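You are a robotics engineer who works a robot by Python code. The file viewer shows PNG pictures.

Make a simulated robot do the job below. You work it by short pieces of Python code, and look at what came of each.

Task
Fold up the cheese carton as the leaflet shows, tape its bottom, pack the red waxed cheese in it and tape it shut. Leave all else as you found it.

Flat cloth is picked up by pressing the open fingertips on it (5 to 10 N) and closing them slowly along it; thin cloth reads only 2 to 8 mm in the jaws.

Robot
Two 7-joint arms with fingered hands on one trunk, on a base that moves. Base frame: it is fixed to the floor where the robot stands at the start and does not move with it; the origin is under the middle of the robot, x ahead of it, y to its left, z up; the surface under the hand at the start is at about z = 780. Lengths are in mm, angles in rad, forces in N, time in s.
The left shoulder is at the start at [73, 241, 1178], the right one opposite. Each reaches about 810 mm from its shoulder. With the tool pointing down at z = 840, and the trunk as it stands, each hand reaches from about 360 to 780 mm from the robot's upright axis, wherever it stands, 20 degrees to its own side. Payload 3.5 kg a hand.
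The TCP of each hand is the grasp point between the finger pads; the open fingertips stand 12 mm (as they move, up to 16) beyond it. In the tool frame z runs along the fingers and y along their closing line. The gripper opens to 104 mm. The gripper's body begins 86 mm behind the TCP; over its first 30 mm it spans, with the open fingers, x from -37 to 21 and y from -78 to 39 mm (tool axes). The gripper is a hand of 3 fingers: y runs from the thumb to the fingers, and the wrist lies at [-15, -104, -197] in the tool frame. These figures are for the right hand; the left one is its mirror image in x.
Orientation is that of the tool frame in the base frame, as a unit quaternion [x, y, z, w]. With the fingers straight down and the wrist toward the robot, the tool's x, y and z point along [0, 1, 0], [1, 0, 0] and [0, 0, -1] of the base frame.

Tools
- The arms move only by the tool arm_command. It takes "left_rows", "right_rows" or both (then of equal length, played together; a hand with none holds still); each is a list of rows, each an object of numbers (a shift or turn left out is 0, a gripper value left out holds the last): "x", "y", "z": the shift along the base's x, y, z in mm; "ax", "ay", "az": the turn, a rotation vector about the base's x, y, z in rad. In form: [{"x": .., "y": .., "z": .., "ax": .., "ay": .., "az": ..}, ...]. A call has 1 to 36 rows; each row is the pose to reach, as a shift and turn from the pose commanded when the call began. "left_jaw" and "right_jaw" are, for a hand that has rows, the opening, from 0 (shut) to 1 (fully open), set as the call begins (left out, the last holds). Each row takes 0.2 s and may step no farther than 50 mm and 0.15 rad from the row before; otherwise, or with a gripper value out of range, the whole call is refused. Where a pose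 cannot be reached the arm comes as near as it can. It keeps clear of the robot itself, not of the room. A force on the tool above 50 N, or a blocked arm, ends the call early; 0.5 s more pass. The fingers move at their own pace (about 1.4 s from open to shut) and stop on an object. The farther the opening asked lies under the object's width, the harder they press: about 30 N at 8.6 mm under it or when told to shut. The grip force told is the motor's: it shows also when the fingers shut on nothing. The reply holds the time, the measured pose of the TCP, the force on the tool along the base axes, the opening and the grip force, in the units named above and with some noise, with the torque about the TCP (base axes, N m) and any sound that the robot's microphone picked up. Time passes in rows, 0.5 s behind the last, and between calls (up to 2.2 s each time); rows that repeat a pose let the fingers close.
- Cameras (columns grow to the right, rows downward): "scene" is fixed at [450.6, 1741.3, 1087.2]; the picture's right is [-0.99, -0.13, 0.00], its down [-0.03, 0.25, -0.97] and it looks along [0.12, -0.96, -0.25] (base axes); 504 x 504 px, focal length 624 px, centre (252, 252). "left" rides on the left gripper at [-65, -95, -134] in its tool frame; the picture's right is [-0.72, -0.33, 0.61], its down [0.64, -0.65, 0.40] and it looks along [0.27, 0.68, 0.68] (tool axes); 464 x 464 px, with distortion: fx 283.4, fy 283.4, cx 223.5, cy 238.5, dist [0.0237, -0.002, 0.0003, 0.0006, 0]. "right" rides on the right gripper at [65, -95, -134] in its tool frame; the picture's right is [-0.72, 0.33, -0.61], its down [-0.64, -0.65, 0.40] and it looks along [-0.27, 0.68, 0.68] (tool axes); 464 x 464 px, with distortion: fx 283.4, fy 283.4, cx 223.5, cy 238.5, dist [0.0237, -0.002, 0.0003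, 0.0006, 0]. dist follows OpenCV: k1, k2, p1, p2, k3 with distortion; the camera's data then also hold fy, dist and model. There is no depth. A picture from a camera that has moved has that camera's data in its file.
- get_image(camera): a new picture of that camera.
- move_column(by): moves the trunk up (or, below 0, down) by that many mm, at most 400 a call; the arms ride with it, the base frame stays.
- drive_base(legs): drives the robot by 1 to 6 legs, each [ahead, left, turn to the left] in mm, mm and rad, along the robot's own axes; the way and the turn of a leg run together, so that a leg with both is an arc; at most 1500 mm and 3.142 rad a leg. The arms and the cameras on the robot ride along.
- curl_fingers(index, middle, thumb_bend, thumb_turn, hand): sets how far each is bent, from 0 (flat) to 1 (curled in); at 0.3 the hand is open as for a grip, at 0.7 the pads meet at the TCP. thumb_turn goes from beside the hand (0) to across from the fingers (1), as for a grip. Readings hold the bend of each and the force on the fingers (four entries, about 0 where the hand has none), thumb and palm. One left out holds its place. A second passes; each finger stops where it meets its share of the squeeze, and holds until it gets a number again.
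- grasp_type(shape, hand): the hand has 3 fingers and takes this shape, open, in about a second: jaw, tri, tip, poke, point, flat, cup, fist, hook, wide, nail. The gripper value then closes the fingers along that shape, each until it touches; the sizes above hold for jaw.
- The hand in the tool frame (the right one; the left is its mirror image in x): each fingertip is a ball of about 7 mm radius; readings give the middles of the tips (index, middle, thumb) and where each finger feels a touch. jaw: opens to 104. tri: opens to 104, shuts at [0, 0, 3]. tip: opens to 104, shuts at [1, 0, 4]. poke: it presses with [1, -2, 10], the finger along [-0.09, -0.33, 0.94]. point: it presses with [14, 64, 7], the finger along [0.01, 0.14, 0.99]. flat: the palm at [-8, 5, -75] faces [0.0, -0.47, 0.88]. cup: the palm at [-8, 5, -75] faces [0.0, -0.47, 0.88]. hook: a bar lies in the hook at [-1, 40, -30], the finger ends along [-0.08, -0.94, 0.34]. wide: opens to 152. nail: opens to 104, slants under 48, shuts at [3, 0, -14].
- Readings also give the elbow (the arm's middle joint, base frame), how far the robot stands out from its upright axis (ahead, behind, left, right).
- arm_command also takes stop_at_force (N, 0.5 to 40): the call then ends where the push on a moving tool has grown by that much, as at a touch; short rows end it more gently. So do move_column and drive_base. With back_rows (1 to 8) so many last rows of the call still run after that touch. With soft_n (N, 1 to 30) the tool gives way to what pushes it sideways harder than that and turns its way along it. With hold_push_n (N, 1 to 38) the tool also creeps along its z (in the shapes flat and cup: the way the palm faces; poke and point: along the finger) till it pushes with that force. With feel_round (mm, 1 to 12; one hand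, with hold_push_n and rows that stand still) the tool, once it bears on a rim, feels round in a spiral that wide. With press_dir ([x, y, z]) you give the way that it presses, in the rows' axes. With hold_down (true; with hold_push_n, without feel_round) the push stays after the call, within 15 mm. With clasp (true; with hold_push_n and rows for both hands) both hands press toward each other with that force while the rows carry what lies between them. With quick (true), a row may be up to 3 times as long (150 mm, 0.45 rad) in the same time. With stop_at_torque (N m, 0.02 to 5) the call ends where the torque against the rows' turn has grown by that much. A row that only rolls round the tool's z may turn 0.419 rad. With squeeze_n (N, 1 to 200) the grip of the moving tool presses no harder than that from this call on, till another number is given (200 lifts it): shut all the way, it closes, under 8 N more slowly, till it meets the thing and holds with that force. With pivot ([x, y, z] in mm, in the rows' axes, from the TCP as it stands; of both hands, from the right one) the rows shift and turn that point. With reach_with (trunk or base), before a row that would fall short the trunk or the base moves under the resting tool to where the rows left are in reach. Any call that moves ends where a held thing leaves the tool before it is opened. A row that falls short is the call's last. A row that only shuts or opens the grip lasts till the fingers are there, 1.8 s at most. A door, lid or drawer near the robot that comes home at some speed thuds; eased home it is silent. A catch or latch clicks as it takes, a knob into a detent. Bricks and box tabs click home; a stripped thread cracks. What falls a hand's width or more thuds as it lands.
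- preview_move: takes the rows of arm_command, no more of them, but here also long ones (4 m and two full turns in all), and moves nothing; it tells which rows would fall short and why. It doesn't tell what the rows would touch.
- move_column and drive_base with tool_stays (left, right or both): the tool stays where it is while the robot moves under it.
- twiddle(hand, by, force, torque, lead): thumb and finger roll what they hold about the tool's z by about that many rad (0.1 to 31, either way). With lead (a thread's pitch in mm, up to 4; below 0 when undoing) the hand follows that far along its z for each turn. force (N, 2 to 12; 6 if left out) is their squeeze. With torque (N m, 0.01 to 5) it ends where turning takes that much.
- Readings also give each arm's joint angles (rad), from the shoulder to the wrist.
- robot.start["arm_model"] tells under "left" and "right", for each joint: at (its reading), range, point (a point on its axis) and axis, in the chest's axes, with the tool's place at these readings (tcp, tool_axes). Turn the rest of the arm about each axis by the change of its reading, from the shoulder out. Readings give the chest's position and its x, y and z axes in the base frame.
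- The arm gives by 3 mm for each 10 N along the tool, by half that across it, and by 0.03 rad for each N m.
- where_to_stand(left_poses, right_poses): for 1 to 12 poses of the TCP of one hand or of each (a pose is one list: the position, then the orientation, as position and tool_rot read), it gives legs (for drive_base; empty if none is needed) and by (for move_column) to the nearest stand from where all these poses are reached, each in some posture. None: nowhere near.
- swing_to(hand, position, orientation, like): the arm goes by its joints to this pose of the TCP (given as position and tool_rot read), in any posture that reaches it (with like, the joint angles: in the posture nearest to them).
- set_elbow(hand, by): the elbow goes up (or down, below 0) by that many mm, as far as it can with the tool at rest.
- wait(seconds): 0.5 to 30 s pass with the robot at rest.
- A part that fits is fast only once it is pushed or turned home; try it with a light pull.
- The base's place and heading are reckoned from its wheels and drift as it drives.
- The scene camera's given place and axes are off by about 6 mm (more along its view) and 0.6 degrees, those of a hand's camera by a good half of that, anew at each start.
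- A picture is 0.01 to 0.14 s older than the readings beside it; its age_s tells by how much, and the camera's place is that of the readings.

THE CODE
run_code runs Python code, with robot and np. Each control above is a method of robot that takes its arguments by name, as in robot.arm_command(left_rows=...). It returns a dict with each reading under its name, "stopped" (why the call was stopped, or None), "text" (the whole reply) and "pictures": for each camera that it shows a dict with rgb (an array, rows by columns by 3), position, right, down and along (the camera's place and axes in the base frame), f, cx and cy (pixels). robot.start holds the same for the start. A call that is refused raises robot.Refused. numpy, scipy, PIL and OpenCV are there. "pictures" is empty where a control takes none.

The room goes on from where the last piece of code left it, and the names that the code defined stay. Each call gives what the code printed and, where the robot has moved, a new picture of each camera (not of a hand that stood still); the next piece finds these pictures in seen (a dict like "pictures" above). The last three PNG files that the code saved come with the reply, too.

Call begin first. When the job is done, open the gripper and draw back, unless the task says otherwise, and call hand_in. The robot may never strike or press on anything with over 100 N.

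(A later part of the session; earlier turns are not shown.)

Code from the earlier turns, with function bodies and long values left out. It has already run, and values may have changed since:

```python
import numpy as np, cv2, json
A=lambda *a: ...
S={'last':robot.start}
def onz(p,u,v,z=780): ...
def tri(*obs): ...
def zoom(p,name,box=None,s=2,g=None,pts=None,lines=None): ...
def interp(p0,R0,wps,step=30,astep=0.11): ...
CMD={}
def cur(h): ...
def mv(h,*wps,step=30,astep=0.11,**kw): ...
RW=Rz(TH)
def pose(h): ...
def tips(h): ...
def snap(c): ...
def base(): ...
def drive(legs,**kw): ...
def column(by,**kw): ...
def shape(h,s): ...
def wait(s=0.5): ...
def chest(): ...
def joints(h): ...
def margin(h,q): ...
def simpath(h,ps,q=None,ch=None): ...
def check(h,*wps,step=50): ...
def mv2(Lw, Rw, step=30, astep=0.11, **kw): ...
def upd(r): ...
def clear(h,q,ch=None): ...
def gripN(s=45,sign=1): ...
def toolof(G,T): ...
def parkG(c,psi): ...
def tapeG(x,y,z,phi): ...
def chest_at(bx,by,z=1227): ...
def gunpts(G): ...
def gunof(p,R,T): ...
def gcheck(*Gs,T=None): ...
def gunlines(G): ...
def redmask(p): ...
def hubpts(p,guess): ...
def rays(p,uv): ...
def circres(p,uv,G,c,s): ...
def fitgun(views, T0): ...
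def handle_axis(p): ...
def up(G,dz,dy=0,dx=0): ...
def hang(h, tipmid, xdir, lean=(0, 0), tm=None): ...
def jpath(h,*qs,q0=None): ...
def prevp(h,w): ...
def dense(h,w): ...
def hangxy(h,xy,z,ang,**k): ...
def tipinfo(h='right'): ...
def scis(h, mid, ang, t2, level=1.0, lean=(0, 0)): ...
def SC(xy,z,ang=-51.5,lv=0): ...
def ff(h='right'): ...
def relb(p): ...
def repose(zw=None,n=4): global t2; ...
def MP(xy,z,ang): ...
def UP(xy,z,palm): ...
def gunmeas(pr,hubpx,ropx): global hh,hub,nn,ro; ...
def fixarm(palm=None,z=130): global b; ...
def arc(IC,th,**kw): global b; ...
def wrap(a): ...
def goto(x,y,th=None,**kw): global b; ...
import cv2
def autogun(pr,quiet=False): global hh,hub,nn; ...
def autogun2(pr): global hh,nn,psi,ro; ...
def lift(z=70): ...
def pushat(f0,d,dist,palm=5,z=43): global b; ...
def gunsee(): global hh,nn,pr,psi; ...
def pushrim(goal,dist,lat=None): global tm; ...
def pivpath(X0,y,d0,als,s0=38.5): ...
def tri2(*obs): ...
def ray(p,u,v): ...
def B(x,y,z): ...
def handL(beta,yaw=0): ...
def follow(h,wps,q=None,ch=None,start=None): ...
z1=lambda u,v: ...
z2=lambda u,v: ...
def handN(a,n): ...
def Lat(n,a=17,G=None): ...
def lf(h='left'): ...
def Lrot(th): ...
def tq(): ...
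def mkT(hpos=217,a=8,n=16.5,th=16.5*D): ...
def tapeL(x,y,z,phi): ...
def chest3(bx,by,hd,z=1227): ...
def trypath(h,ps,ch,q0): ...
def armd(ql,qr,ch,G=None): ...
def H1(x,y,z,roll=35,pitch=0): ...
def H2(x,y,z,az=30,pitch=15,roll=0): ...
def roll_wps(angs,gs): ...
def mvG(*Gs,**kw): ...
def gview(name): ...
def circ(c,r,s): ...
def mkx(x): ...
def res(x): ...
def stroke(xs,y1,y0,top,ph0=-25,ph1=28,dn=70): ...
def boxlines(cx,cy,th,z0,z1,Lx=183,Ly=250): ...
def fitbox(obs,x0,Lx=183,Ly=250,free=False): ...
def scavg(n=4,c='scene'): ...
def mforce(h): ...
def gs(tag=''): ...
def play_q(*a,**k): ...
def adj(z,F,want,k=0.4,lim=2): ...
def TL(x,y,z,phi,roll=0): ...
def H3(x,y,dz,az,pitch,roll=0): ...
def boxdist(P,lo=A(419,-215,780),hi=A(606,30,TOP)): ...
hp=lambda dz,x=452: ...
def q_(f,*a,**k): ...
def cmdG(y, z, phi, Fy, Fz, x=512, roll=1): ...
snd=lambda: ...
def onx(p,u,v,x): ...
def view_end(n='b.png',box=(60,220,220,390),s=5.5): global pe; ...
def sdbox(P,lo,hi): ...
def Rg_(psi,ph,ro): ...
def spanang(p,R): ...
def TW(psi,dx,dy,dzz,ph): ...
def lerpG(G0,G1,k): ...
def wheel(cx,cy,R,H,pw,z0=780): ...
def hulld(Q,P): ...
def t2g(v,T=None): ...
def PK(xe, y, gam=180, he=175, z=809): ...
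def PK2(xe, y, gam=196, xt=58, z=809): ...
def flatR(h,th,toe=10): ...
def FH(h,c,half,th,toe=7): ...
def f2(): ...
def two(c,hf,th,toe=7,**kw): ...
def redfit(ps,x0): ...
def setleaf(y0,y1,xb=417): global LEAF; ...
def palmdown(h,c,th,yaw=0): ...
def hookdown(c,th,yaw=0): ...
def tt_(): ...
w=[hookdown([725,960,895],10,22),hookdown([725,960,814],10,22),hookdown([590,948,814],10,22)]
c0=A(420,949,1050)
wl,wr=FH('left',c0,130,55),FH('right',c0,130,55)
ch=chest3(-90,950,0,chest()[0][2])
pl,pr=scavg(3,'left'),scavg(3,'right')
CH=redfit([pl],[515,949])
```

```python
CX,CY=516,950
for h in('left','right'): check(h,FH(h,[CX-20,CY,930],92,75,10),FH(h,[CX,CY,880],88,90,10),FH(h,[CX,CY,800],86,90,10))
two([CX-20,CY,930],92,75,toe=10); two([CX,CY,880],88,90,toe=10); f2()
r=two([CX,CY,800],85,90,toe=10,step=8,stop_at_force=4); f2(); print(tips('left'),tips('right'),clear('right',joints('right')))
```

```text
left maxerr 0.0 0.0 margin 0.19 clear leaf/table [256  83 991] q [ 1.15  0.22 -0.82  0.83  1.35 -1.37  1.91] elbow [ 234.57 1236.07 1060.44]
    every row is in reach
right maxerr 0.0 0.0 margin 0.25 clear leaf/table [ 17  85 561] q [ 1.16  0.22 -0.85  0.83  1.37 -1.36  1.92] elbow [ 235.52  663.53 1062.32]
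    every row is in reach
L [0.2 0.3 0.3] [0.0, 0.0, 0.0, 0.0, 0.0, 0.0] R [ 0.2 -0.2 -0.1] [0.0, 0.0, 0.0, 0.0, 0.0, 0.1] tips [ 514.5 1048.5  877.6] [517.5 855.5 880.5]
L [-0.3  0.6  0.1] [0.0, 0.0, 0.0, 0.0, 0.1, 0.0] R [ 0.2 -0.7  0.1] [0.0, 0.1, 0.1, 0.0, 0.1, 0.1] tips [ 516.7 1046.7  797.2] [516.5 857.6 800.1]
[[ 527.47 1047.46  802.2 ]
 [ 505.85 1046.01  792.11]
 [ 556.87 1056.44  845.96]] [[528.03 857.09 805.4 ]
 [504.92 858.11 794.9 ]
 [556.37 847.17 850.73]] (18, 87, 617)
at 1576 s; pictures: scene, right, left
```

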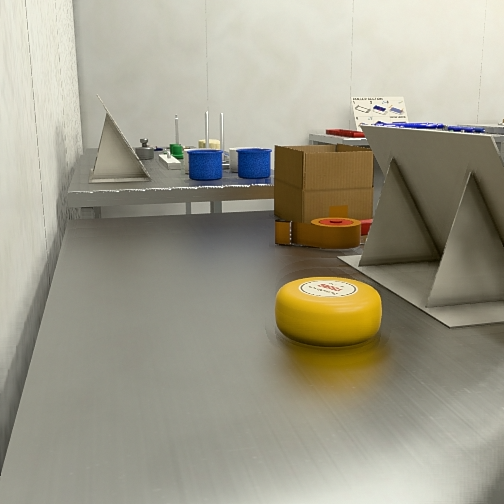

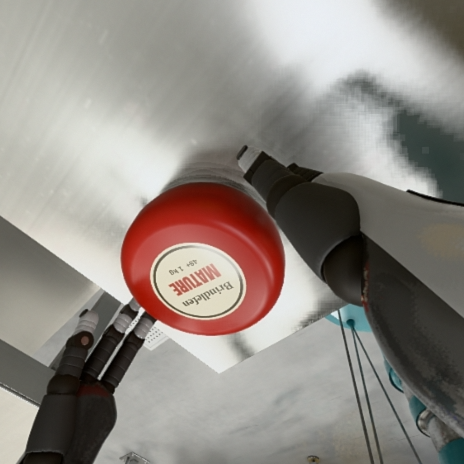

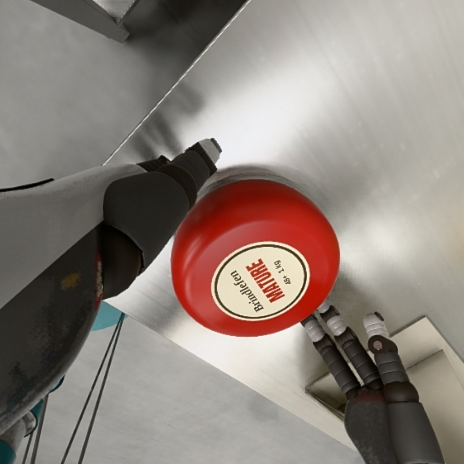

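```python
pl,pr=scavg(2,'left'),scavg(2,'right'); redfit([pl],[515,949]); redfit([pr],[515,949])
CY=949
for hf in(76,71,66,61,56,52,48):
    two([CX,CY,801],hf,90,toe=10,step=3,hold=3); f2(); print('    ',np.round(tips('left')[:2]).tolist(),np.round(tips('right')[:2]).tolist())
    if mforce('left')[1]>18: break
HFC=hf
print(S['last']['left_touch'],S['last']['right_touch'])
```

```text
cheese [519.6 951.9  72.2  64.3] rms 0.63
cheese [510.6 949.1  70.9  63.7] rms 0.7
L [ 0.1 -0.3  0.1] [0.0, 0.0, 0.0, 0.1, 0.0, 0.1] R [ 0.   0.2 -0.1] [0.0, 0.0, 0.0, 0.0, 0.0, 0.1] tips [ 516.8 1036.3  798.6] [515.6 864.9 800.8]
     [[528.0, 1037.0, 804.0], [506.0, 1036.0, 794.0]] [[527.0, 864.0, 806.0], [504.0, 865.0, 796.0]]
L [ 0.1  0.1 -0. ] [0.0, 0.0, 0.0, 0.1, 0.1, 0.0] R [0.2 0.2 0.1] [0.1, 0.0, 0.1, 0.1, 0.1, 0.1] tips [ 515.8 1030.1  798. ] [516.2 870.  801.3]
     [[527.0, 1031.0, 803.0], [505.0, 1029.0, 793.0]] [[528.0, 869.0, 807.0], [505.0, 871.0, 796.0]]
L [0.1 1.5 0.2] [0.9, 0.8, 0.0, 0.0, 0.0, 0.0] R [-0.3 -0.9  0. ] [0.3, 0.6, 0.0, 0.0, 0.0, 0.0] tips [ 517.4 1026.9  797.2] [516.2 875.1 801.3]
     [[529.0, 1028.0, 803.0], [506.0, 1026.0, 792.0]] [[528.0, 875.0, 807.0], [505.0, 875.0, 796.0]]
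L [ 0.8  4.2 -0.6] [0.5, 3.0, 0.0, 0.0, 0.0, 0.0] R [ 0.2 -3.5 -0.5] [1.7, 2.9, 0.0, 0.0, 0.0, 0.0] tips [ 515.6 1025.3  797.3] [516.2 876.  800.3]
     [[527.0, 1027.0, 803.0], [504.0, 1024.0, 791.0]] [[528.0, 875.0, 806.0], [505.0, 877.0, 795.0]]
L [-0.7  8.9  0.3] [5.5, 5.9, 0.0, 0.1, 0.0, 0.0] R [-0.4 -7.9 -0.2] [3.7, 4.8, 0.0, 0.0, 0.1, 0.1] tips [ 516.2 1024.9  798.7] [516.9 875.3 800.3]
     [[528.0, 1026.0, 804.0], [504.0, 1024.0, 793.0]] [[528.0, 874.0, 805.0], [506.0, 877.0, 795.0]]
L [-0.7 13.4 -1.4] [6.5, 7.6, 0.0, 0.0, 0.0, 0.0] R [ -0.1 -12.1  -1.3] [6.0, 7.0, 0.0, 0.0, 0.0, 0.1] tips [ 515.3 1024.2  798. ] [516.4 877.5 799.3]
     [[527.0, 1025.0, 803.0], [504.0, 1023.0, 793.0]] [[528.0, 877.0, 804.0], [505.0, 878.0, 794.0]]
L [-1.  17.4 -0.9] [8.9, 8.7, 0.1, 0.0, 0.1, 0.0] R [ -0.6 -16.1   0.3] [7.5, 9.0, 0.0, 0.0, 0.0, 0.1] tips [ 516.  1026.1  797.1] [517.3 876.3 799.5]
     [[527.0, 1027.0, 803.0], [505.0, 1026.0, 792.0]] [[529.0, 876.0, 805.0], [506.0, 877.0, 794.0]]
[[-12.2, 95.9, -21.9], [11.0, 101.5, -20.7], None] [[9.4, 96.2, -21.2], [-10.9, 102.0, -19.2], None]
at 1587 s; pictures: scene, right, left
```

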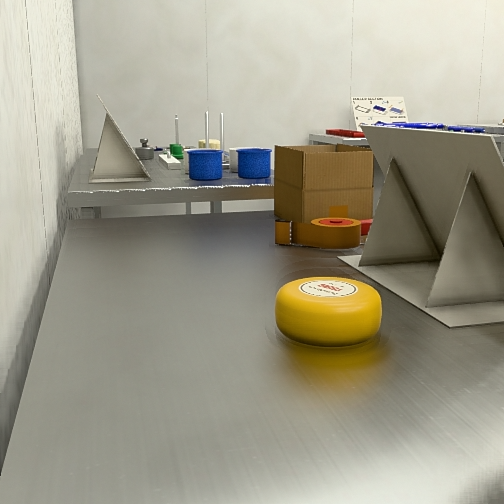

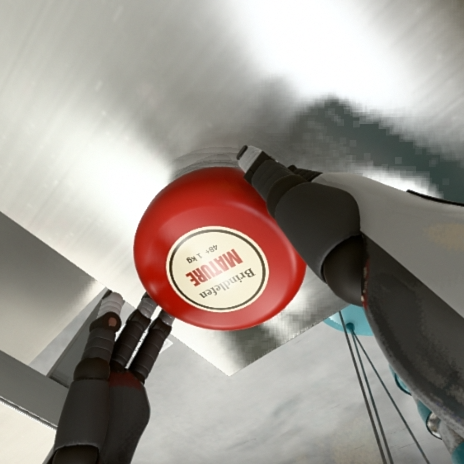

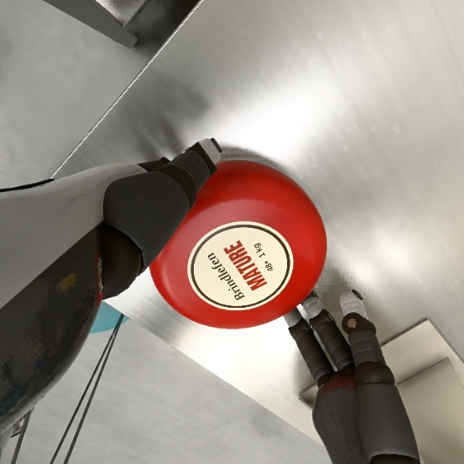

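```python
HFC=44.5
def lab(p):
    im=p['rgb'].astype(int); m=((im[...,0]>150)&(im[...,1]>140)&(im[...,2]>100)&(im[...,0]-im[...,2]>18)&(im[...,0]-im[...,2]<70)).astype(np.uint8)
    red=((im[...,0]>1.9*im[...,1])&(im[...,0]>1.9*im[...,2])&(im[...,0]>50)).astype(np.uint8); n,l,st,cen=cv2.connectedComponentsWithStats(red); i=1+np.argmax(st[1:,4])
    P=np.argwhere(l==i)[:,::-1]; hull=np.zeros_like(red); cv2.fillConvexPoly(hull,cv2.convexHull(P.astype(np.int32)),1); hull=cv2.erode(hull,np.ones((9,9),np.uint8))
    Q=np.argwhere(m&hull)[:,::-1]; return np.round(np.r_[Q.mean(0),P.max(0)],1)
def slip(tag=''): print(tag,'label L',lab(snap('left')),'R',lab(snap('right')))
two([CX,CY,801],HFC,90,toe=10,step=3,hold=3); f2(); slip('on table')
for z in(806,812,820):
    two([CX,CY,z],HFC,90,toe=10,step=2,hold=3); f2(); slip(z)
q_(wait,8); f2(); slip('waited')
for d in([25,0,6],[-25,0,0],[0,25,6],[0,-10,0],[0,0,0]):
    two(A(CX,CY,820)+A(d),HFC,90,toe=10,step=50)
two([CX,CY,820],HFC,90,toe=10,hold=3); f2(); slip('shaken')
```

```text
L [-0.3 21.8 -1.3] [11.1, 11.1, 0.0, 0.0, 0.0, 0.0] R [ -0.4 -19.5  -0.8] [9.9, 11.0, 0.0, 0.1, 0.0, 0.0] tips [ 515.2 1025.5  797.6] [517.9 876.9 799. ]
on table label L [238.9 266.1 326.  329. ] R [217.7 269.  306.  330. ]
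L [ 0.6 21.5 -5.2] [11.4, 10.2, 0.1, 0.0, 0.0, 0.1] R [ -0.3 -21.6  -4.8] [10.7, 11.9, 0.0, 0.0, 0.0, 0.1] tips [ 515.9 1024.4  799.8] [518.6 875.5 803.8]
806 label L [240.2 266.3 327.  329. ] R [216.3 268.4 305.  331. ]
L [ 0.9 38.5 -4.7] [21.3, 18.5, 0.1, 0.1, 0.1, 0.1] R [ -1.  -38.3  -5.4] [20.9, 19.1, 0.0, 0.0, 0.0, 0.0] tips [ 519.  1022.8  809.6] [516.9 877.9 808.5]
812 label L [236.2 263.1 321.  327. ] R [216.4 262.7 306.  329. ]
L [ 0.7 42.7 -4.3] [22.0, 19.9, 0.0, 0.0, 0.0, 0.0] R [ -1.1 -42.6  -5.6] [22.7, 19.8, 0.0, 0.1, 0.1, 0.1] tips [ 518.4 1023.5  817.8] [515.9 876.2 818.5]
820 label L [239.4 266.9 323.  331. ] R [214.6 265.  305.  332. ]
L [ 1.1 42.5 -4.2] [23.8, 18.0, 0.1, 0.0, 0.0, 0.1] R [ -0.9 -42.5  -5.6] [24.5, 18.6, 0.1, 0.0, 0.1, 0.0] tips [ 518.1 1024.1  817.9] [515.8 876.5 818.4]
waited label L [238.8 266.5 322.  330. ] R [214.6 264.8 305.  332. ]
STOPPED stopped in row 1 (right hand): the force on the tool passed its limit at 51 N (the readings are from after the stop); the commanded pose is now the measured one
L [ 0.9 36.4 -5. ] [21.6, 17.9, 0.1, 0.1, 0.0, 0.0] R [ -1.1 -36.4  -4.9] [20.1, 17.3, 0.0, 0.1, 0.0, 0.0] tips [ 517.  1022.8  814.5] [516.6 878.2 817.1]
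shaken label L [236.4 262.6 320.  329. ] R [214.1 262.3 305.  330. ]
at 1609 s; hardest force stop 51 N; pictures: scene, right, left
```

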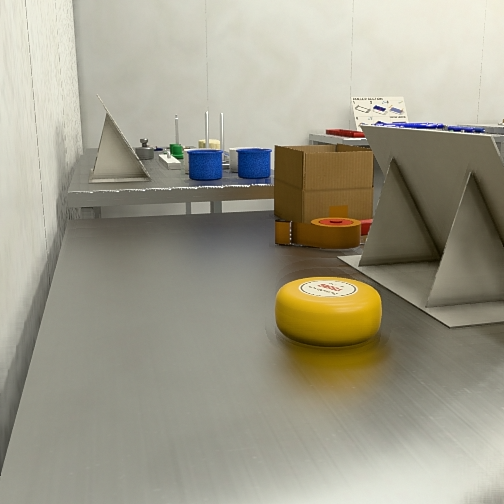

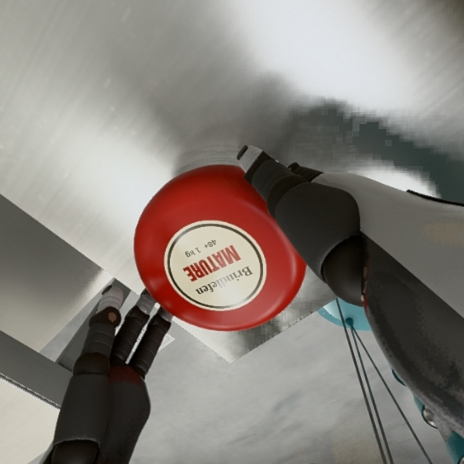

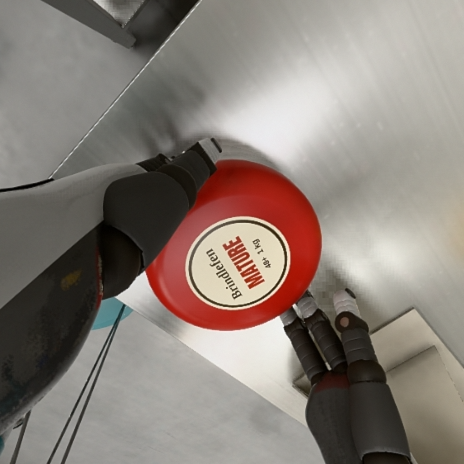

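```python
def cl(d=(0,0,0),n=None,N=25,step=20,hold=2,**kw):
    d=A(d); n=n or max(1,int(np.ceil(np.linalg.norm(d)/step)))
    db=RW@d; rows=[dict(x=float(db[0]*k/n),y=float(db[1]*k/n),z=float(db[2]*k/n)) for k in list(range(1,n+1))+[n]*hold]
    r=upd(robot.arm_command(left_rows=rows,right_rows=rows,clasp=True,hold_push_n=N,**kw)); CMD.clear()
    if r['stopped']: print('STOPPED',r['stopped'])
    return r
r=cl(hold=8); f2(); slip(); print(pose('left')[0],pose('right')[0])
q_(wait,3); f2()
print(r['text'])
```

```text
L [ 0.4 30.8 -4.2] [16.6, 9.0, 0.1, 0.0, 0.1, 0.1] R [ -0.6 -30.9  -5.6] [13.2, 9.8, 0.0, 0.1, 0.0, 0.1] tips [ 514.4 1026.9  819.8] [516.3 881.1 817.4]
 label L [246.4 266.4 325.  328. ] R [210.8 270.  300.  335. ]
[514.09 976.75 907.2 ] [516.5  929.54 905.2 ]
L [ 0.3 22.  -4.4] [15.3, 7.9, 0.0, 0.0, 0.0, 0.0] R [ -0.3 -22.   -5.7] [10.7, 9.4, 0.1, 0.0, 0.0, 0.0] tips [ 514.5 1027.2  819.4] [516.6 881.8 817.2]
clock: 1610.8
left_position: [123.9, 1096.8, 907.2]
left_tool_rot: [-0.152, 0.798, -0.573, 0.108]
left_force: [-8.5, 22.4, -4.6]
left_mean force: [-10.78, 28.81, -4.18]
left_moment: [1.74, 0.59, 0.08]
left_gripper_width: 95.9
left_gripper_force: 0.1
left_shape: flat
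left_bend: [0.02, 0.02, 0.7, 0.0]
left_finger forces: [16.6, 9.0, 0.1, 0.0, 0.1, 0.1]
left_fingertips: [[-11.8, 93.8, -22.1], [10.5, 103.9, -17.1], [-40.6, 57.3, -46.5]]
left_touch: [[-11.2, 93.8, -17.8], [10.9, 96.1, -19.4], -]
left_joint angles: [1.093, 0.119, -0.546, 0.904, 1.073, -1.524, 1.955]
left_elbow: [-222.8, 1207.3, 1046.1]
right_position: [143.3, 1053.7, 905.2]
right_tool_rot: [0.798, 0.15, -0.108, -0.574]
right_force: [8.4, -23.7, -5.3]
right_mean force: [10.63, -29.0, -5.58]
right_moment: [-1.71, -0.63, -0.07]
right_gripper_width: 96.1
right_gripper_force: 0.2
right_shape: flat
right_bend: [0.03, 0.03, 0.32, 0.0]
right_finger forces: [13.2, 9.8, 0.0, 0.1, 0.0, 0.1]
right_fingertips: [[11.0, 94.1, -20.5], [-11.3, 103.2, -15.6], [40.6, 56.9, -46.9]]
right_touch: [[10.7, 91.9, -18.1], [-9.7, 97.5, -16.1], -]
right_joint angles: [1.101, 0.103, -0.56, 0.876, 1.077, -1.504, 1.948]
right_elbow: [-33.6, 730.4, 1053.5]
left joints allow a turn about the tool's z of: [2.269, -0.175]
right joints allow a turn about the tool's z of: [0.175, -2.269]
trunk travel left (down, up): [-296.0, 458.0]
robot x, y, heading: [-437.2, 848.9, 0.375]
stands out: [695.0, 240.0, 332.0, 328.0]
chest position: [-390.2, 866.8, 1201.8]
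chest axes: [[0.9234, 0.3607, -0.1314], [-0.3638, 0.9315, 0.0001], [0.1224, 0.0478, 0.9913]]
stops so far: 2, the hardest at 51 N
at 1614 s; pictures: scene, right, left
```

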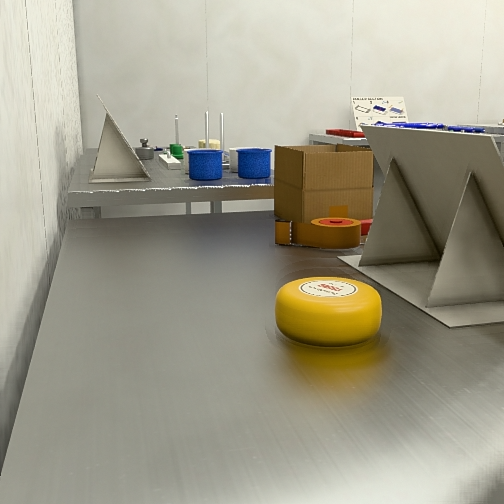

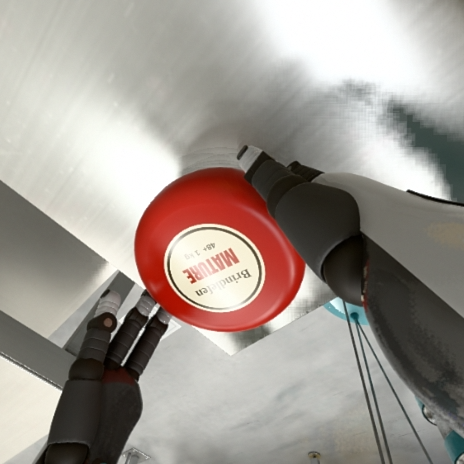

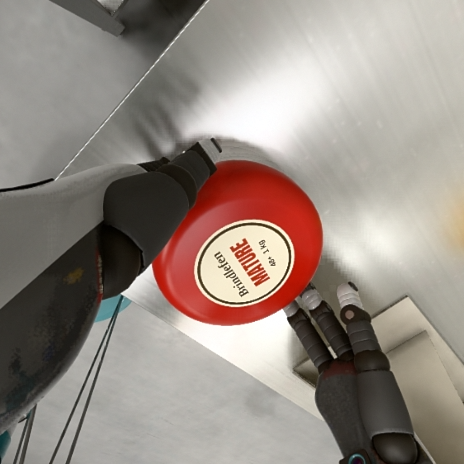

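```python
b=base()
q_(drive,[[-35,0,0],[0,45,0],[0,-45,0],[35,0,0]]); f2(); slip('drives')
cl([-10,0,25],N=26); f2(); slip('lift'); print(S['last']['left_touch'],S['last']['right_touch'])
q_(wait,15); f2(); slip('waited'); print(S['last']['left_touch'],S['last']['right_touch'])
```

```text
L [ 1.3 21.8 -4.9] [15.1, 7.6, 0.0, 0.0, 0.0, 0.0] R [ -0.1 -21.   -5.5] [11.1, 10.2, 0.0, 0.0, 0.1, 0.0] tips [ 515.2 1027.1  819.6] [516.6 881.1 815.2]
drives label L [243.3 263.5 322.  323. ] R [216.5 266.  305.  330. ]
L [ 0.7 23.7 -4.4] [15.2, 9.1, 0.1, 0.0, 0.1, 0.1] R [ -1.2 -23.9  -5.7] [12.3, 12.0, 0.0, 0.0, 0.0, 0.1] tips [ 505.5 1026.9  843. ] [505.7 880.6 841.5]
lift label L [242.  262.3 320.  325. ] R [216.2 263.2 306.  330. ]
[[-11.2, 96.3, -22.2], [11.0, 99.3, -22.4], None] [[9.0, 95.1, -21.5], [-10.7, 102.3, -20.6], None]
L [ 0.7 25.3 -4.1] [17.2, 8.8, 0.1, 0.0, 0.1, 0.0] R [ -0.6 -25.3  -5.8] [14.5, 12.4, 0.1, 0.0, 0.0, 0.1] tips [ 506.9 1026.8  844.7] [505.5 880.7 841.6]
waited label L [243.7 263.7 321.  327. ] R [212.9 264.8 304.  333. ]
[[-11.3, 94.7, -20.5], [11.1, 97.7, -20.9], None] [[10.3, 93.5, -21.3], [-10.1, 100.5, -19.6], None]
at 1633 s; pictures: scene, right, left
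```

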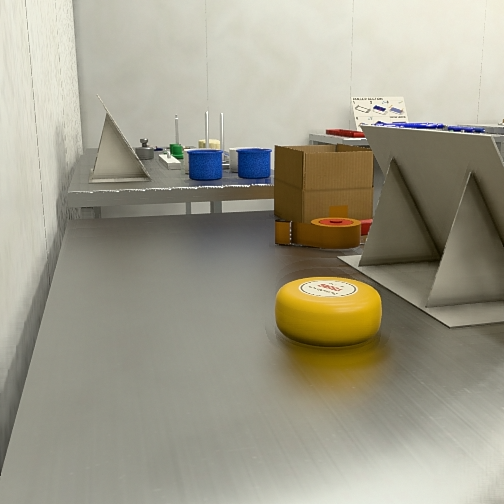

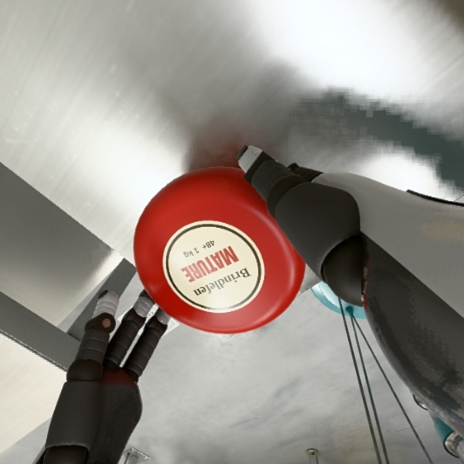

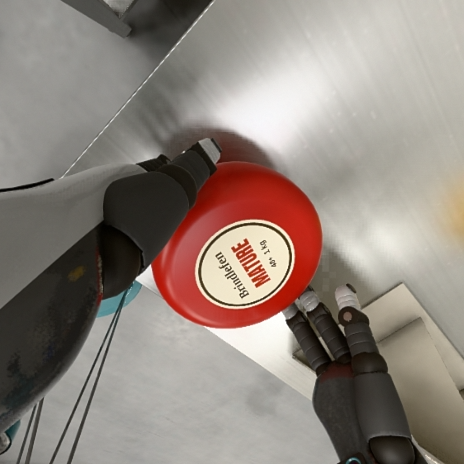

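```python
cl([0,0,110],N=26,step=10); f2(); slip('lift')
q_(column,120); f2(); slip('column'); print(chest()[0],joints('left'),joints('right'))
```

```text
L [ 0.5 26.  -3.4] [18.0, 9.2, 0.0, 0.1, 0.0, 0.0] R [ -0.7 -25.7  -5.9] [14.0, 13.1, 0.1, 0.1, 0.0, 0.0] tips [ 504.4 1024.2  955.2] [506.  879.8 950.2]
lift label L [243.7 262.5 320.  326. ] R [214.3 265.2 306.  332. ]
L [ 1.7 26.3 -4.1] [18.6, 8.2, 0.0, 0.1, 0.1, 0.0] R [ -1.2 -25.9  -6.3] [13.3, 13.8, 0.1, 0.0, 0.0, 0.0] tips [ 506.3 1024.7 1073.5] [ 506.4  881.4 1073. ]
column label L [244.5 261.1 321.  328. ] R [212.7 265.6 304.  333. ]
[ -74.05  950.85 1321.1 ] [ 1.23 -0.01 -0.27  0.88  0.88 -1.81  2.02] [ 1.23 -0.02 -0.28  0.86  0.87 -1.8   2.03]
at 1638 s; pictures: scene, right, left
```

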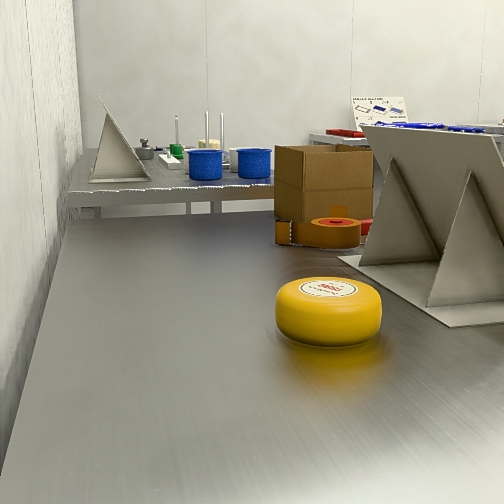

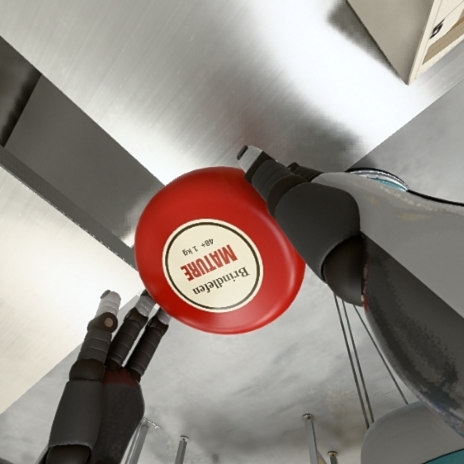

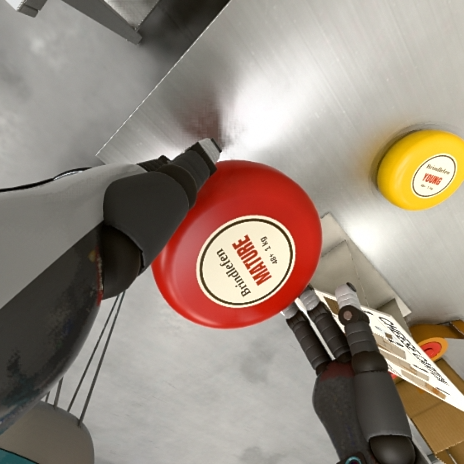

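```python
q_(goto,-160,950); f2()
for y in(620,270,-90):
    q_(goto,-160,y); f2(); slip(y)
print(base())
pl,pr=scavg(3,'left'),scavg(3,'right')
zoom(pl,'a.png',s=2,g=20,lines=boxlines(490,-90,0,780,972,184,242)); zoom(pr,'b.png',s=2,g=20,lines=boxlines(490,-90,0,780,972,184,242))
```

```text
L [ 0.5 26.1 -3.8] [18.7, 8.3, 0.0, 0.0, 0.1, 0.1] R [ -0.  -26.2  -5.9] [14.7, 13.2, 0.0, 0.0, 0.1, 0.0] tips [ 434.4 1024.4 1073.8] [ 435.8  878.7 1072.9]
L [ 1.7 26.3 -5. ] [19.1, 8.1, 0.0, 0.1, 0.0, 0.1] R [ -1.3 -25.9  -5.2] [13.8, 13.2, 0.0, 0.0, 0.0, 0.0] tips [ 441.1  702.  1075.4] [ 441.6  556.3 1073.1]
620 label L [244.8 262.7 321.  328. ] R [213.6 265.1 305.  332. ]
L [ 0.6 27.2 -4.5] [19.3, 8.4, 0.0, 0.0, 0.1, 0.0] R [ -1.3 -27.   -6. ] [14.1, 13.9, 0.0, 0.0, 0.0, 0.0] tips [ 445.1  354.5 1074.4] [ 444.9  208.4 1072.6]
270 label L [244.2 262.5 322.  328. ] R [213.5 266.  304.  332. ]
L [ 1.  25.4 -3.6] [18.3, 8.1, 0.0, 0.0, 0.1, 0.0] R [  0.6 -26.5  -4.6] [12.8, 14.4, 0.0, 0.0, 0.1, 0.0] tips [ 441.4   -6.5 1074.5] [ 442.9 -150.9 1072.9]
-90 label L [244.1 261.3 321.  328. ] R [213.  265.2 304.  333. ]
[-155.67  -82.88    0.  ]
at 1648 s; pictures: scene, right, left, a.png, b.png
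```

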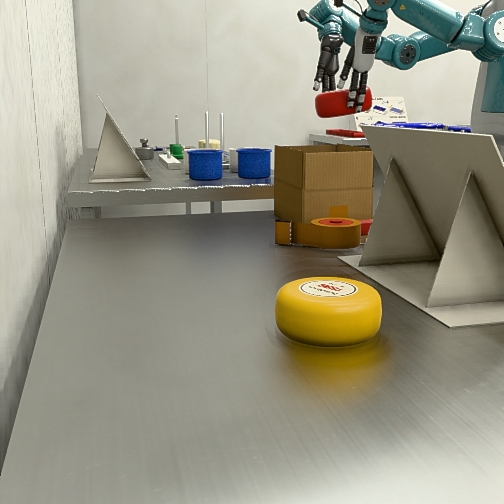

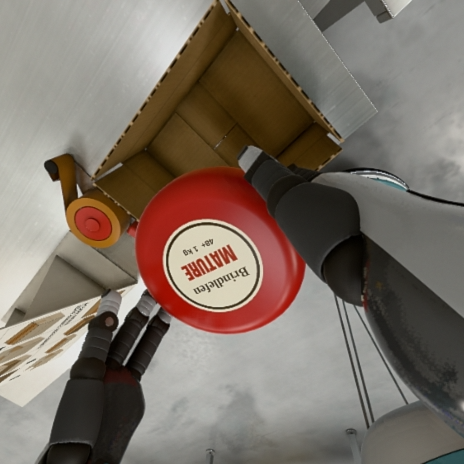

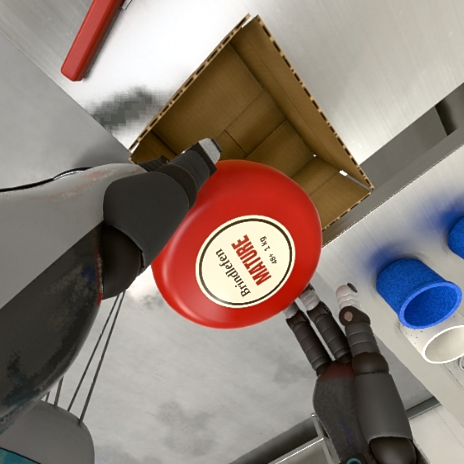

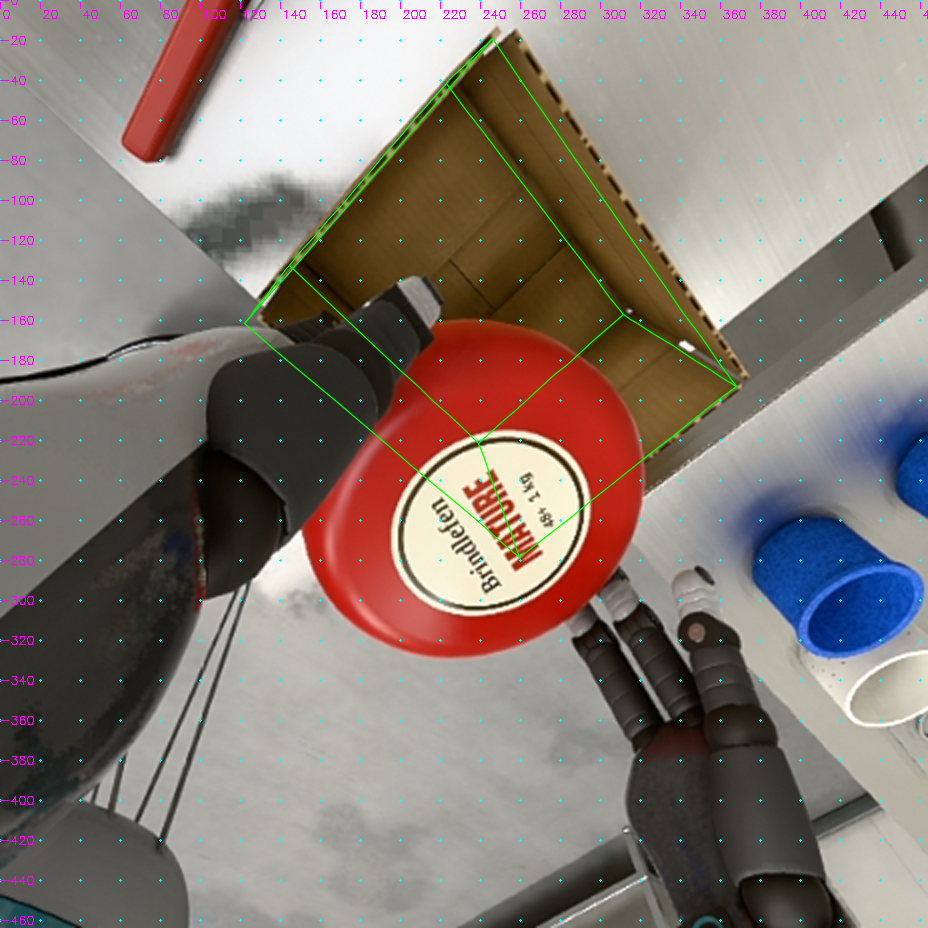

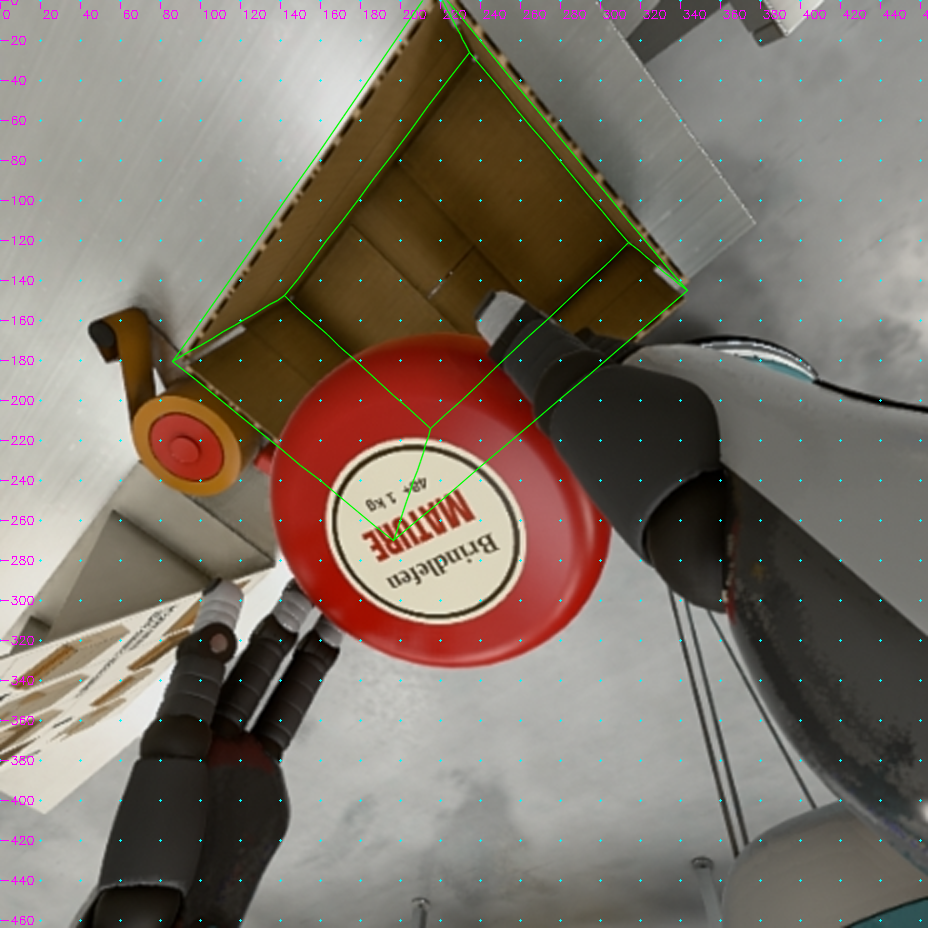

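```python
def cheesepos():
    a,b_=snap('left'),snap('right'); la,lb=lab(a),lab(b_); X,e=tri((a,la[0],la[1]),(b_,lb[0],lb[1])); return X
X=cheesepos(); print(X,(tips('left')[:2].mean(0)+tips('right')[:2].mean(0))/2)
b=base(); q_(goto,b[0]+45,b[1]-10); q_(column,-60); f2()
X=cheesepos(); m=(tips('left')[:2].mean(0)+tips('right')[:2].mean(0))/2; print(X,m,base())
pl,pr=scavg(3,'left'),scavg(3,'right')
zoom(pl,'a.png',s=2,g=20,lines=boxlines(492,-90,0,780,972,184,242)); zoom(pr,'b.png',s=2,g=20,lines=boxlines(492,-90,0,780,972,184,242))
s=scavg(3); zoom(s,'c.png',box=(250,60,400,240),s=5,g=10)
```

```text
[ 444.26  -81.78 1113.6 ] [ 442.17  -78.72 1073.68]
L [ 1.2 28.  -3.8] [19.2, 8.0, 0.1, 0.0, 0.0, 0.1] R [ -0.5 -26.3  -4.7] [14.3, 14.2, 0.0, 0.1, 0.1, 0.0] tips [ 486.4  -16.5 1016.1] [ 487.3 -161.5 1014.3]
[ 487.6   -91.39 1053.43] [ 486.85  -89.01 1015.22] [-114.43  -91.89    0.  ]
at 1651 s; pictures: scene, right, left, a.png, b.png, c.png
```

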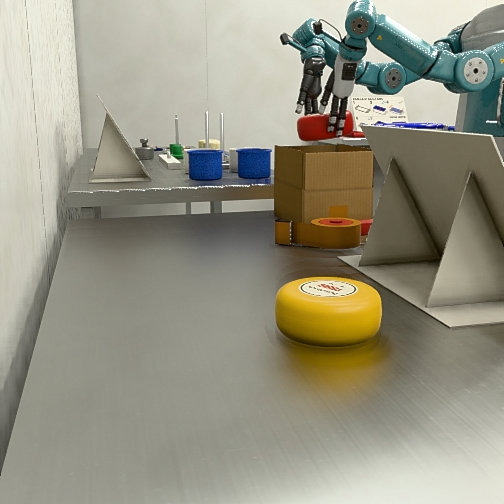

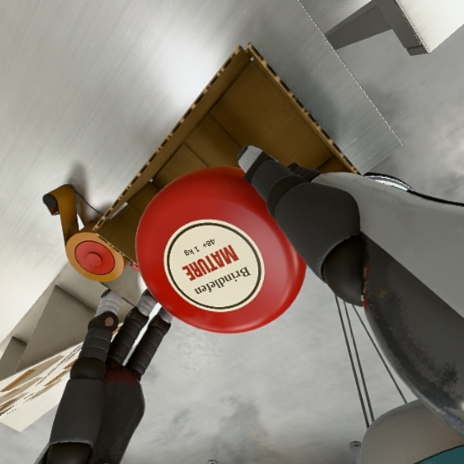

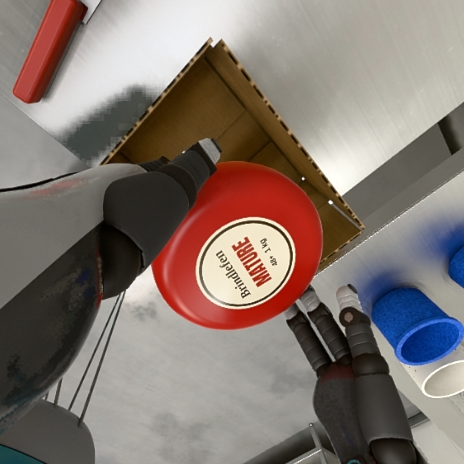

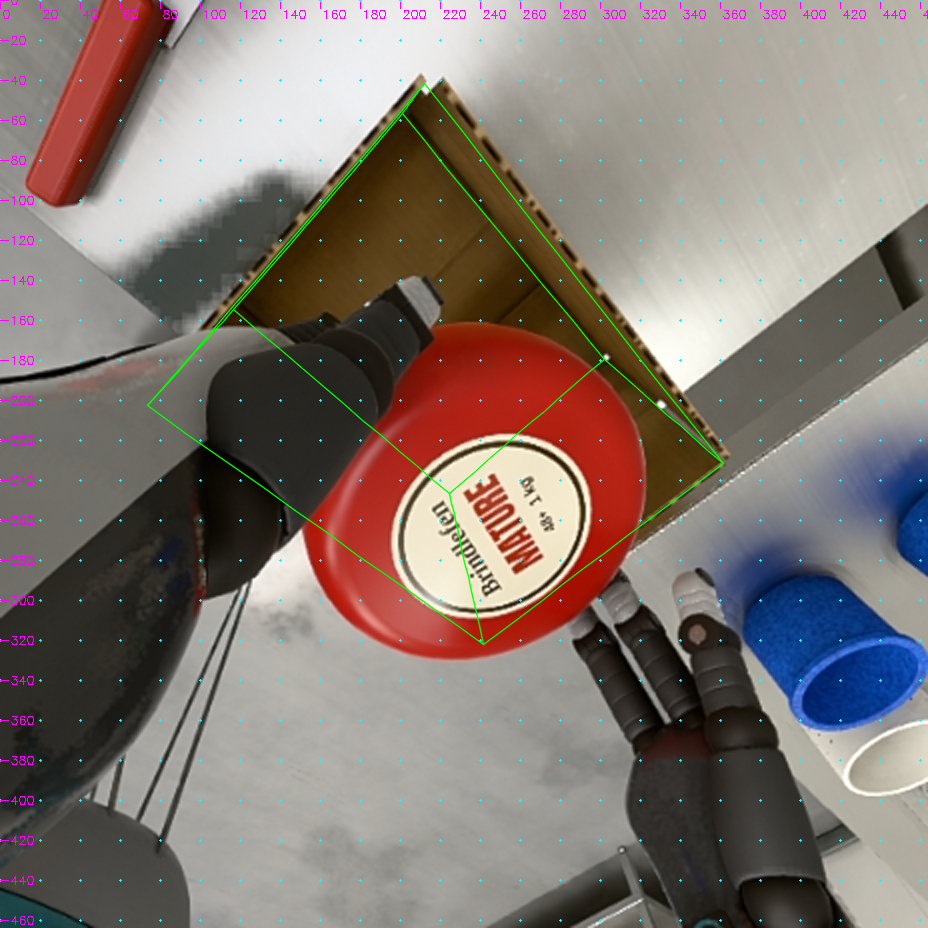

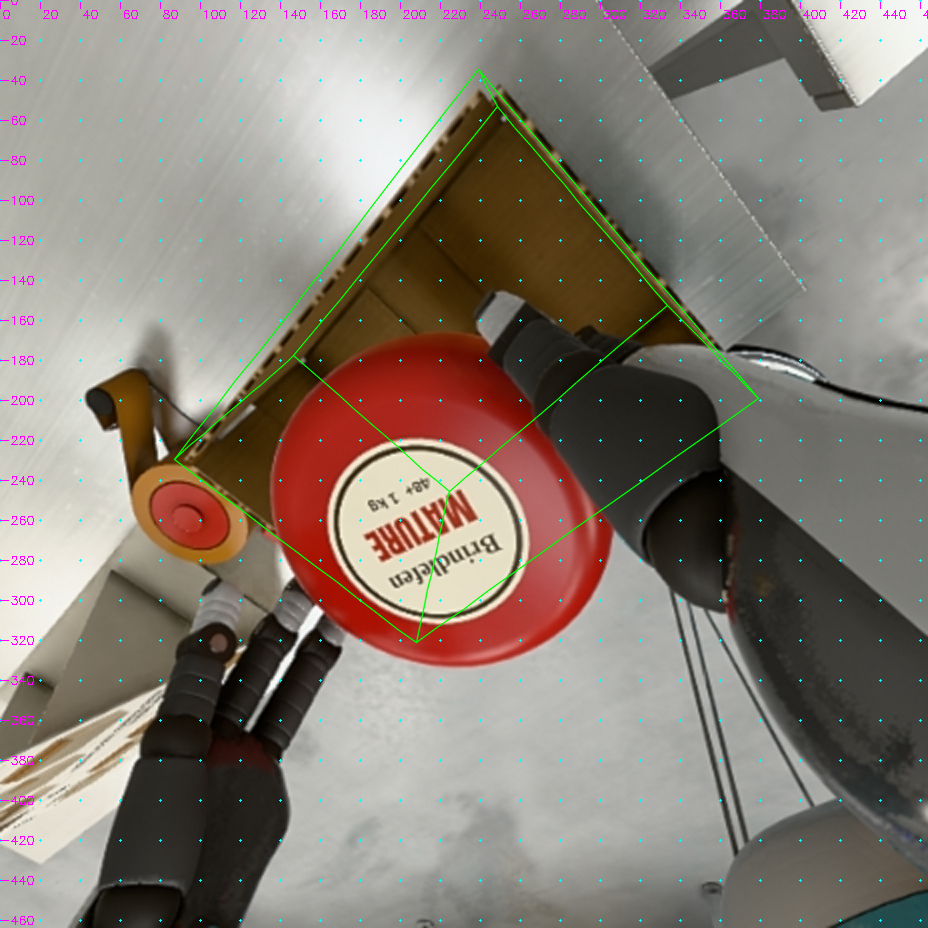

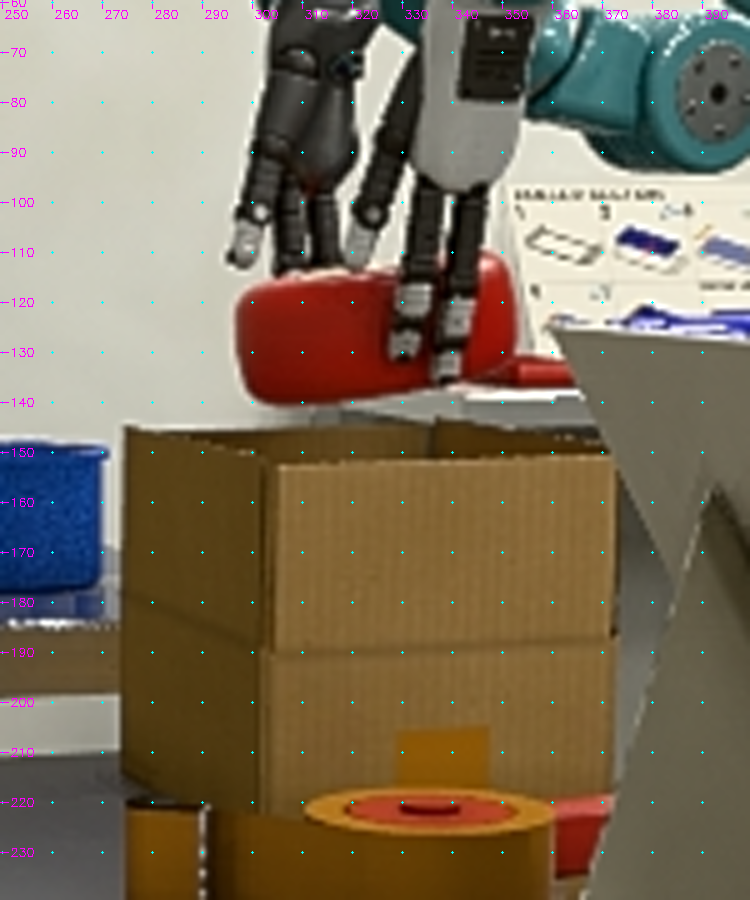

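```python
cl([9,1,-8],N=25,step=6); f2()
r=q_(column,-60,stop_at_force=6); f2(); print(chest()[0])
for i in range(3):
    r=cl([0,0,-35],N=25,step=7); f2()
    if r['stopped'] or mforce('left')[2]+mforce('right')[2]>-4: break
s=scavg(3); zoom(s,'c.png',box=(250,60,400,240),s=5,g=10)
```

```text
L [ 0.8 25.8 -4.3] [19.6, 7.0, 0.0, 0.0, 0.1, 0.0] R [ -1.1 -25.7  -6.2] [14.3, 12.6, 0.1, 0.0, 0.0, 0.1] tips [ 495.7  -16.7 1006.9] [ 497.1 -159.  1005. ]
L [ 0.8 25.2 -4.2] [18.6, 7.4, 0.0, 0.0, 0.1, 0.1] R [ -1.7 -26.2  -6.1] [13.8, 13.6, 0.0, 0.1, 0.0, 0.0] tips [496.1 -13.1 947.6] [ 497.3 -159.9  945.4]
[ -66.09  -92.08 1203.2 ]
L [ 1.  24.8 -4.4] [18.6, 7.2, 0.0, 0.1, 0.1, 0.1] R [ -0.9 -24.9  -5.5] [13.8, 12.7, 0.1, 0.0, 0.1, 0.0] tips [495.8 -14.6 912.1] [ 496.8 -161.   911.7]
L [ 1.3 24.1 -3.9] [19.3, 6.2, 0.0, 0.0, 0.1, 0.0] R [ -0.8 -24.3  -5.8] [13.4, 12.5, 0.1, 0.1, 0.1, 0.0] tips [494.9 -14.  876.4] [ 495.4 -160.3  875.2]
L [ 1.1 24.8 -4. ] [19.4, 7.0, 0.0, 0.0, 0.0, 0.6] R [ -1.2 -25.2  -5.6] [14.5, 12.6, 0.0, 0.1, 0.0, 0.3] tips [497.1 -15.5 841.1] [ 495.6 -160.7  841.8]
at 1663 s; pictures: scene, right, left, c.png
```

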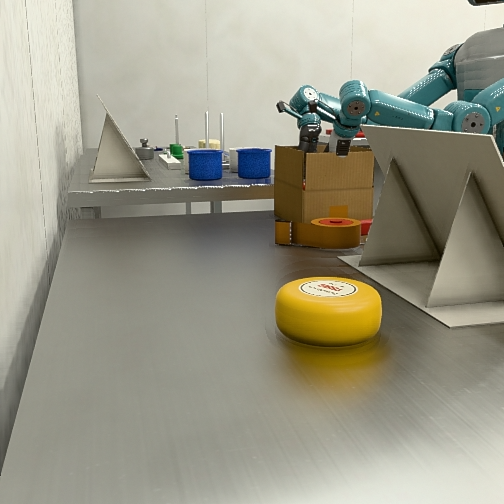

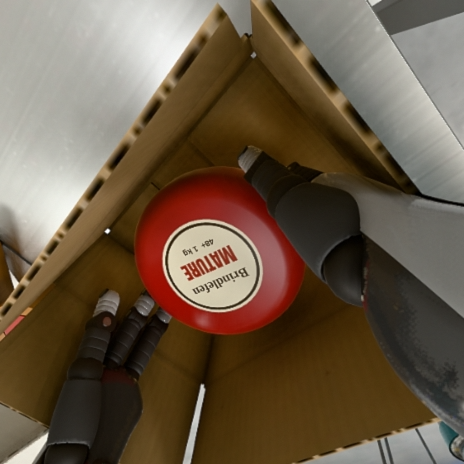

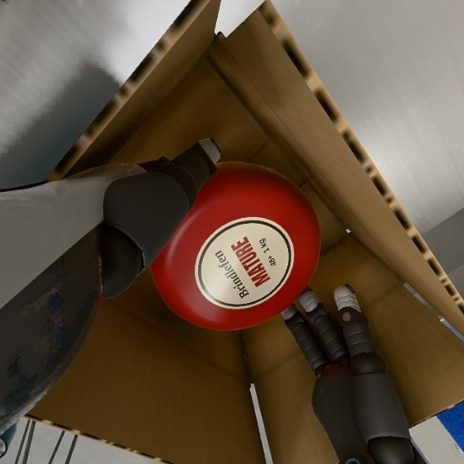

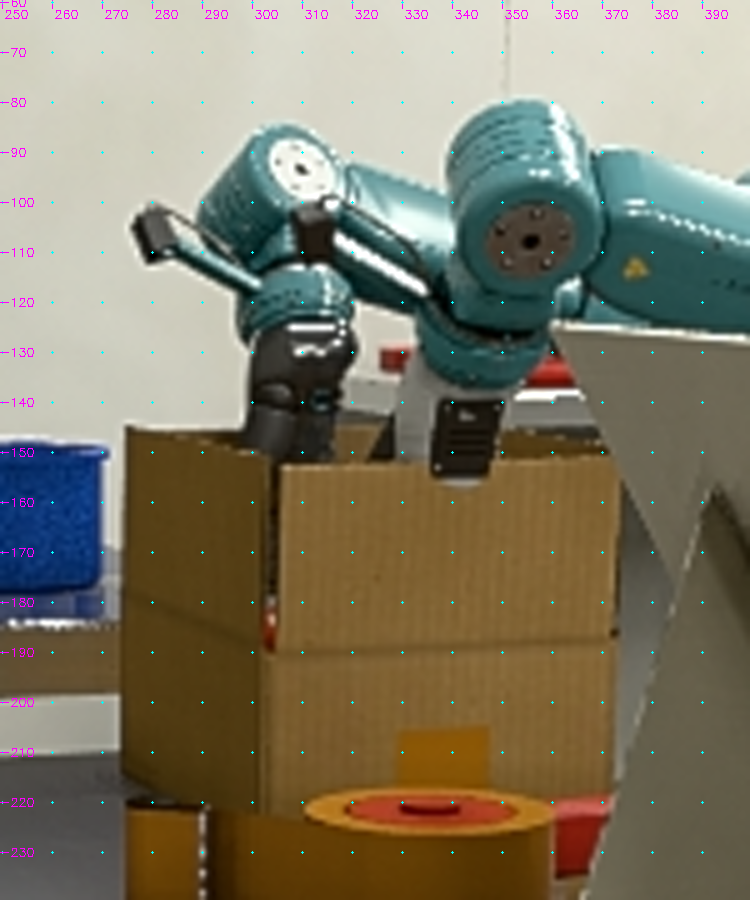

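```python
for d in(-12,-10,-6,-4,-3,-3,-3,-2):
    r=cl([0,0,d],N=22,step=3,hold=3); f2()
    if r['stopped'] or mforce('left')[2]+mforce('right')[2]>-1: break
print(tips('left'),tips('right'))
s=scavg(3); zoom(s,'c.png',box=(250,60,400,240),s=5,g=10)
```

```text
L [ 1.  22.1 -3.5] [17.9, 5.9, 0.0, 0.1, 0.1, 1.1] R [ -0.9 -22.3  -5.1] [12.5, 12.5, 0.0, 0.0, 0.0, 1.1] tips [497.5 -13.3 831.5] [ 496.6 -159.9  829.1]
L [ 1.  21.4 -3.5] [18.1, 5.7, 0.0, 0.1, 0.0, 1.2] R [ -0.6 -21.9  -5.6] [13.5, 11.5, 0.0, 0.1, 0.0, 0.7] tips [496.6 -12.8 820. ] [ 497.5 -159.5  817.5]
L [ 1.  22.2 -3.6] [18.0, 5.9, 0.1, 0.1, 0.1, 1.8] R [ -1.  -21.9  -5. ] [12.7, 12.3, 0.0, 0.1, 0.1, 1.4] tips [495.9 -14.1 814.3] [ 497.4 -159.1  812.8]
L [ 0.2 22.5 -2.1] [19.2, 6.0, 0.1, 0.0, 0.1, 1.3] R [ -2.  -22.2  -2.3] [12.9, 11.9, 0.0, 0.1, 0.0, 0.9] tips [497.5 -13.6 811.1] [ 496.  -159.7  809. ]
L [ 0.2 22.6 -1.6] [19.5, 6.6, 0.0, 0.0, 0.0, 1.4] R [ -2.4 -21.8  -1. ] [13.2, 11.2, 0.0, 0.0, 0.1, 1.5] tips [498.1 -14.9 809.1] [ 497.1 -160.2  808.3]
L [-0.1 22.  -2.1] [18.9, 7.6, 0.0, 0.0, 0.0, 1.7] R [ -3.2 -21.9   2.1] [12.0, 11.5, 0.0, 0.0, 0.0, 0.9] tips [498.2 -14.5 805.4] [ 498.2 -159.3  805.3]
[[508.37 -14.13 811.03]
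 [487.98 -14.84 799.69]
 [537.25  -5.96 855.44]] [[ 509.72 -159.76  811.06]
 [ 486.77 -158.82  799.63]
 [ 537.63 -169.49  855.02]]
at 1672 s; pictures: scene, right, left, c.png
```

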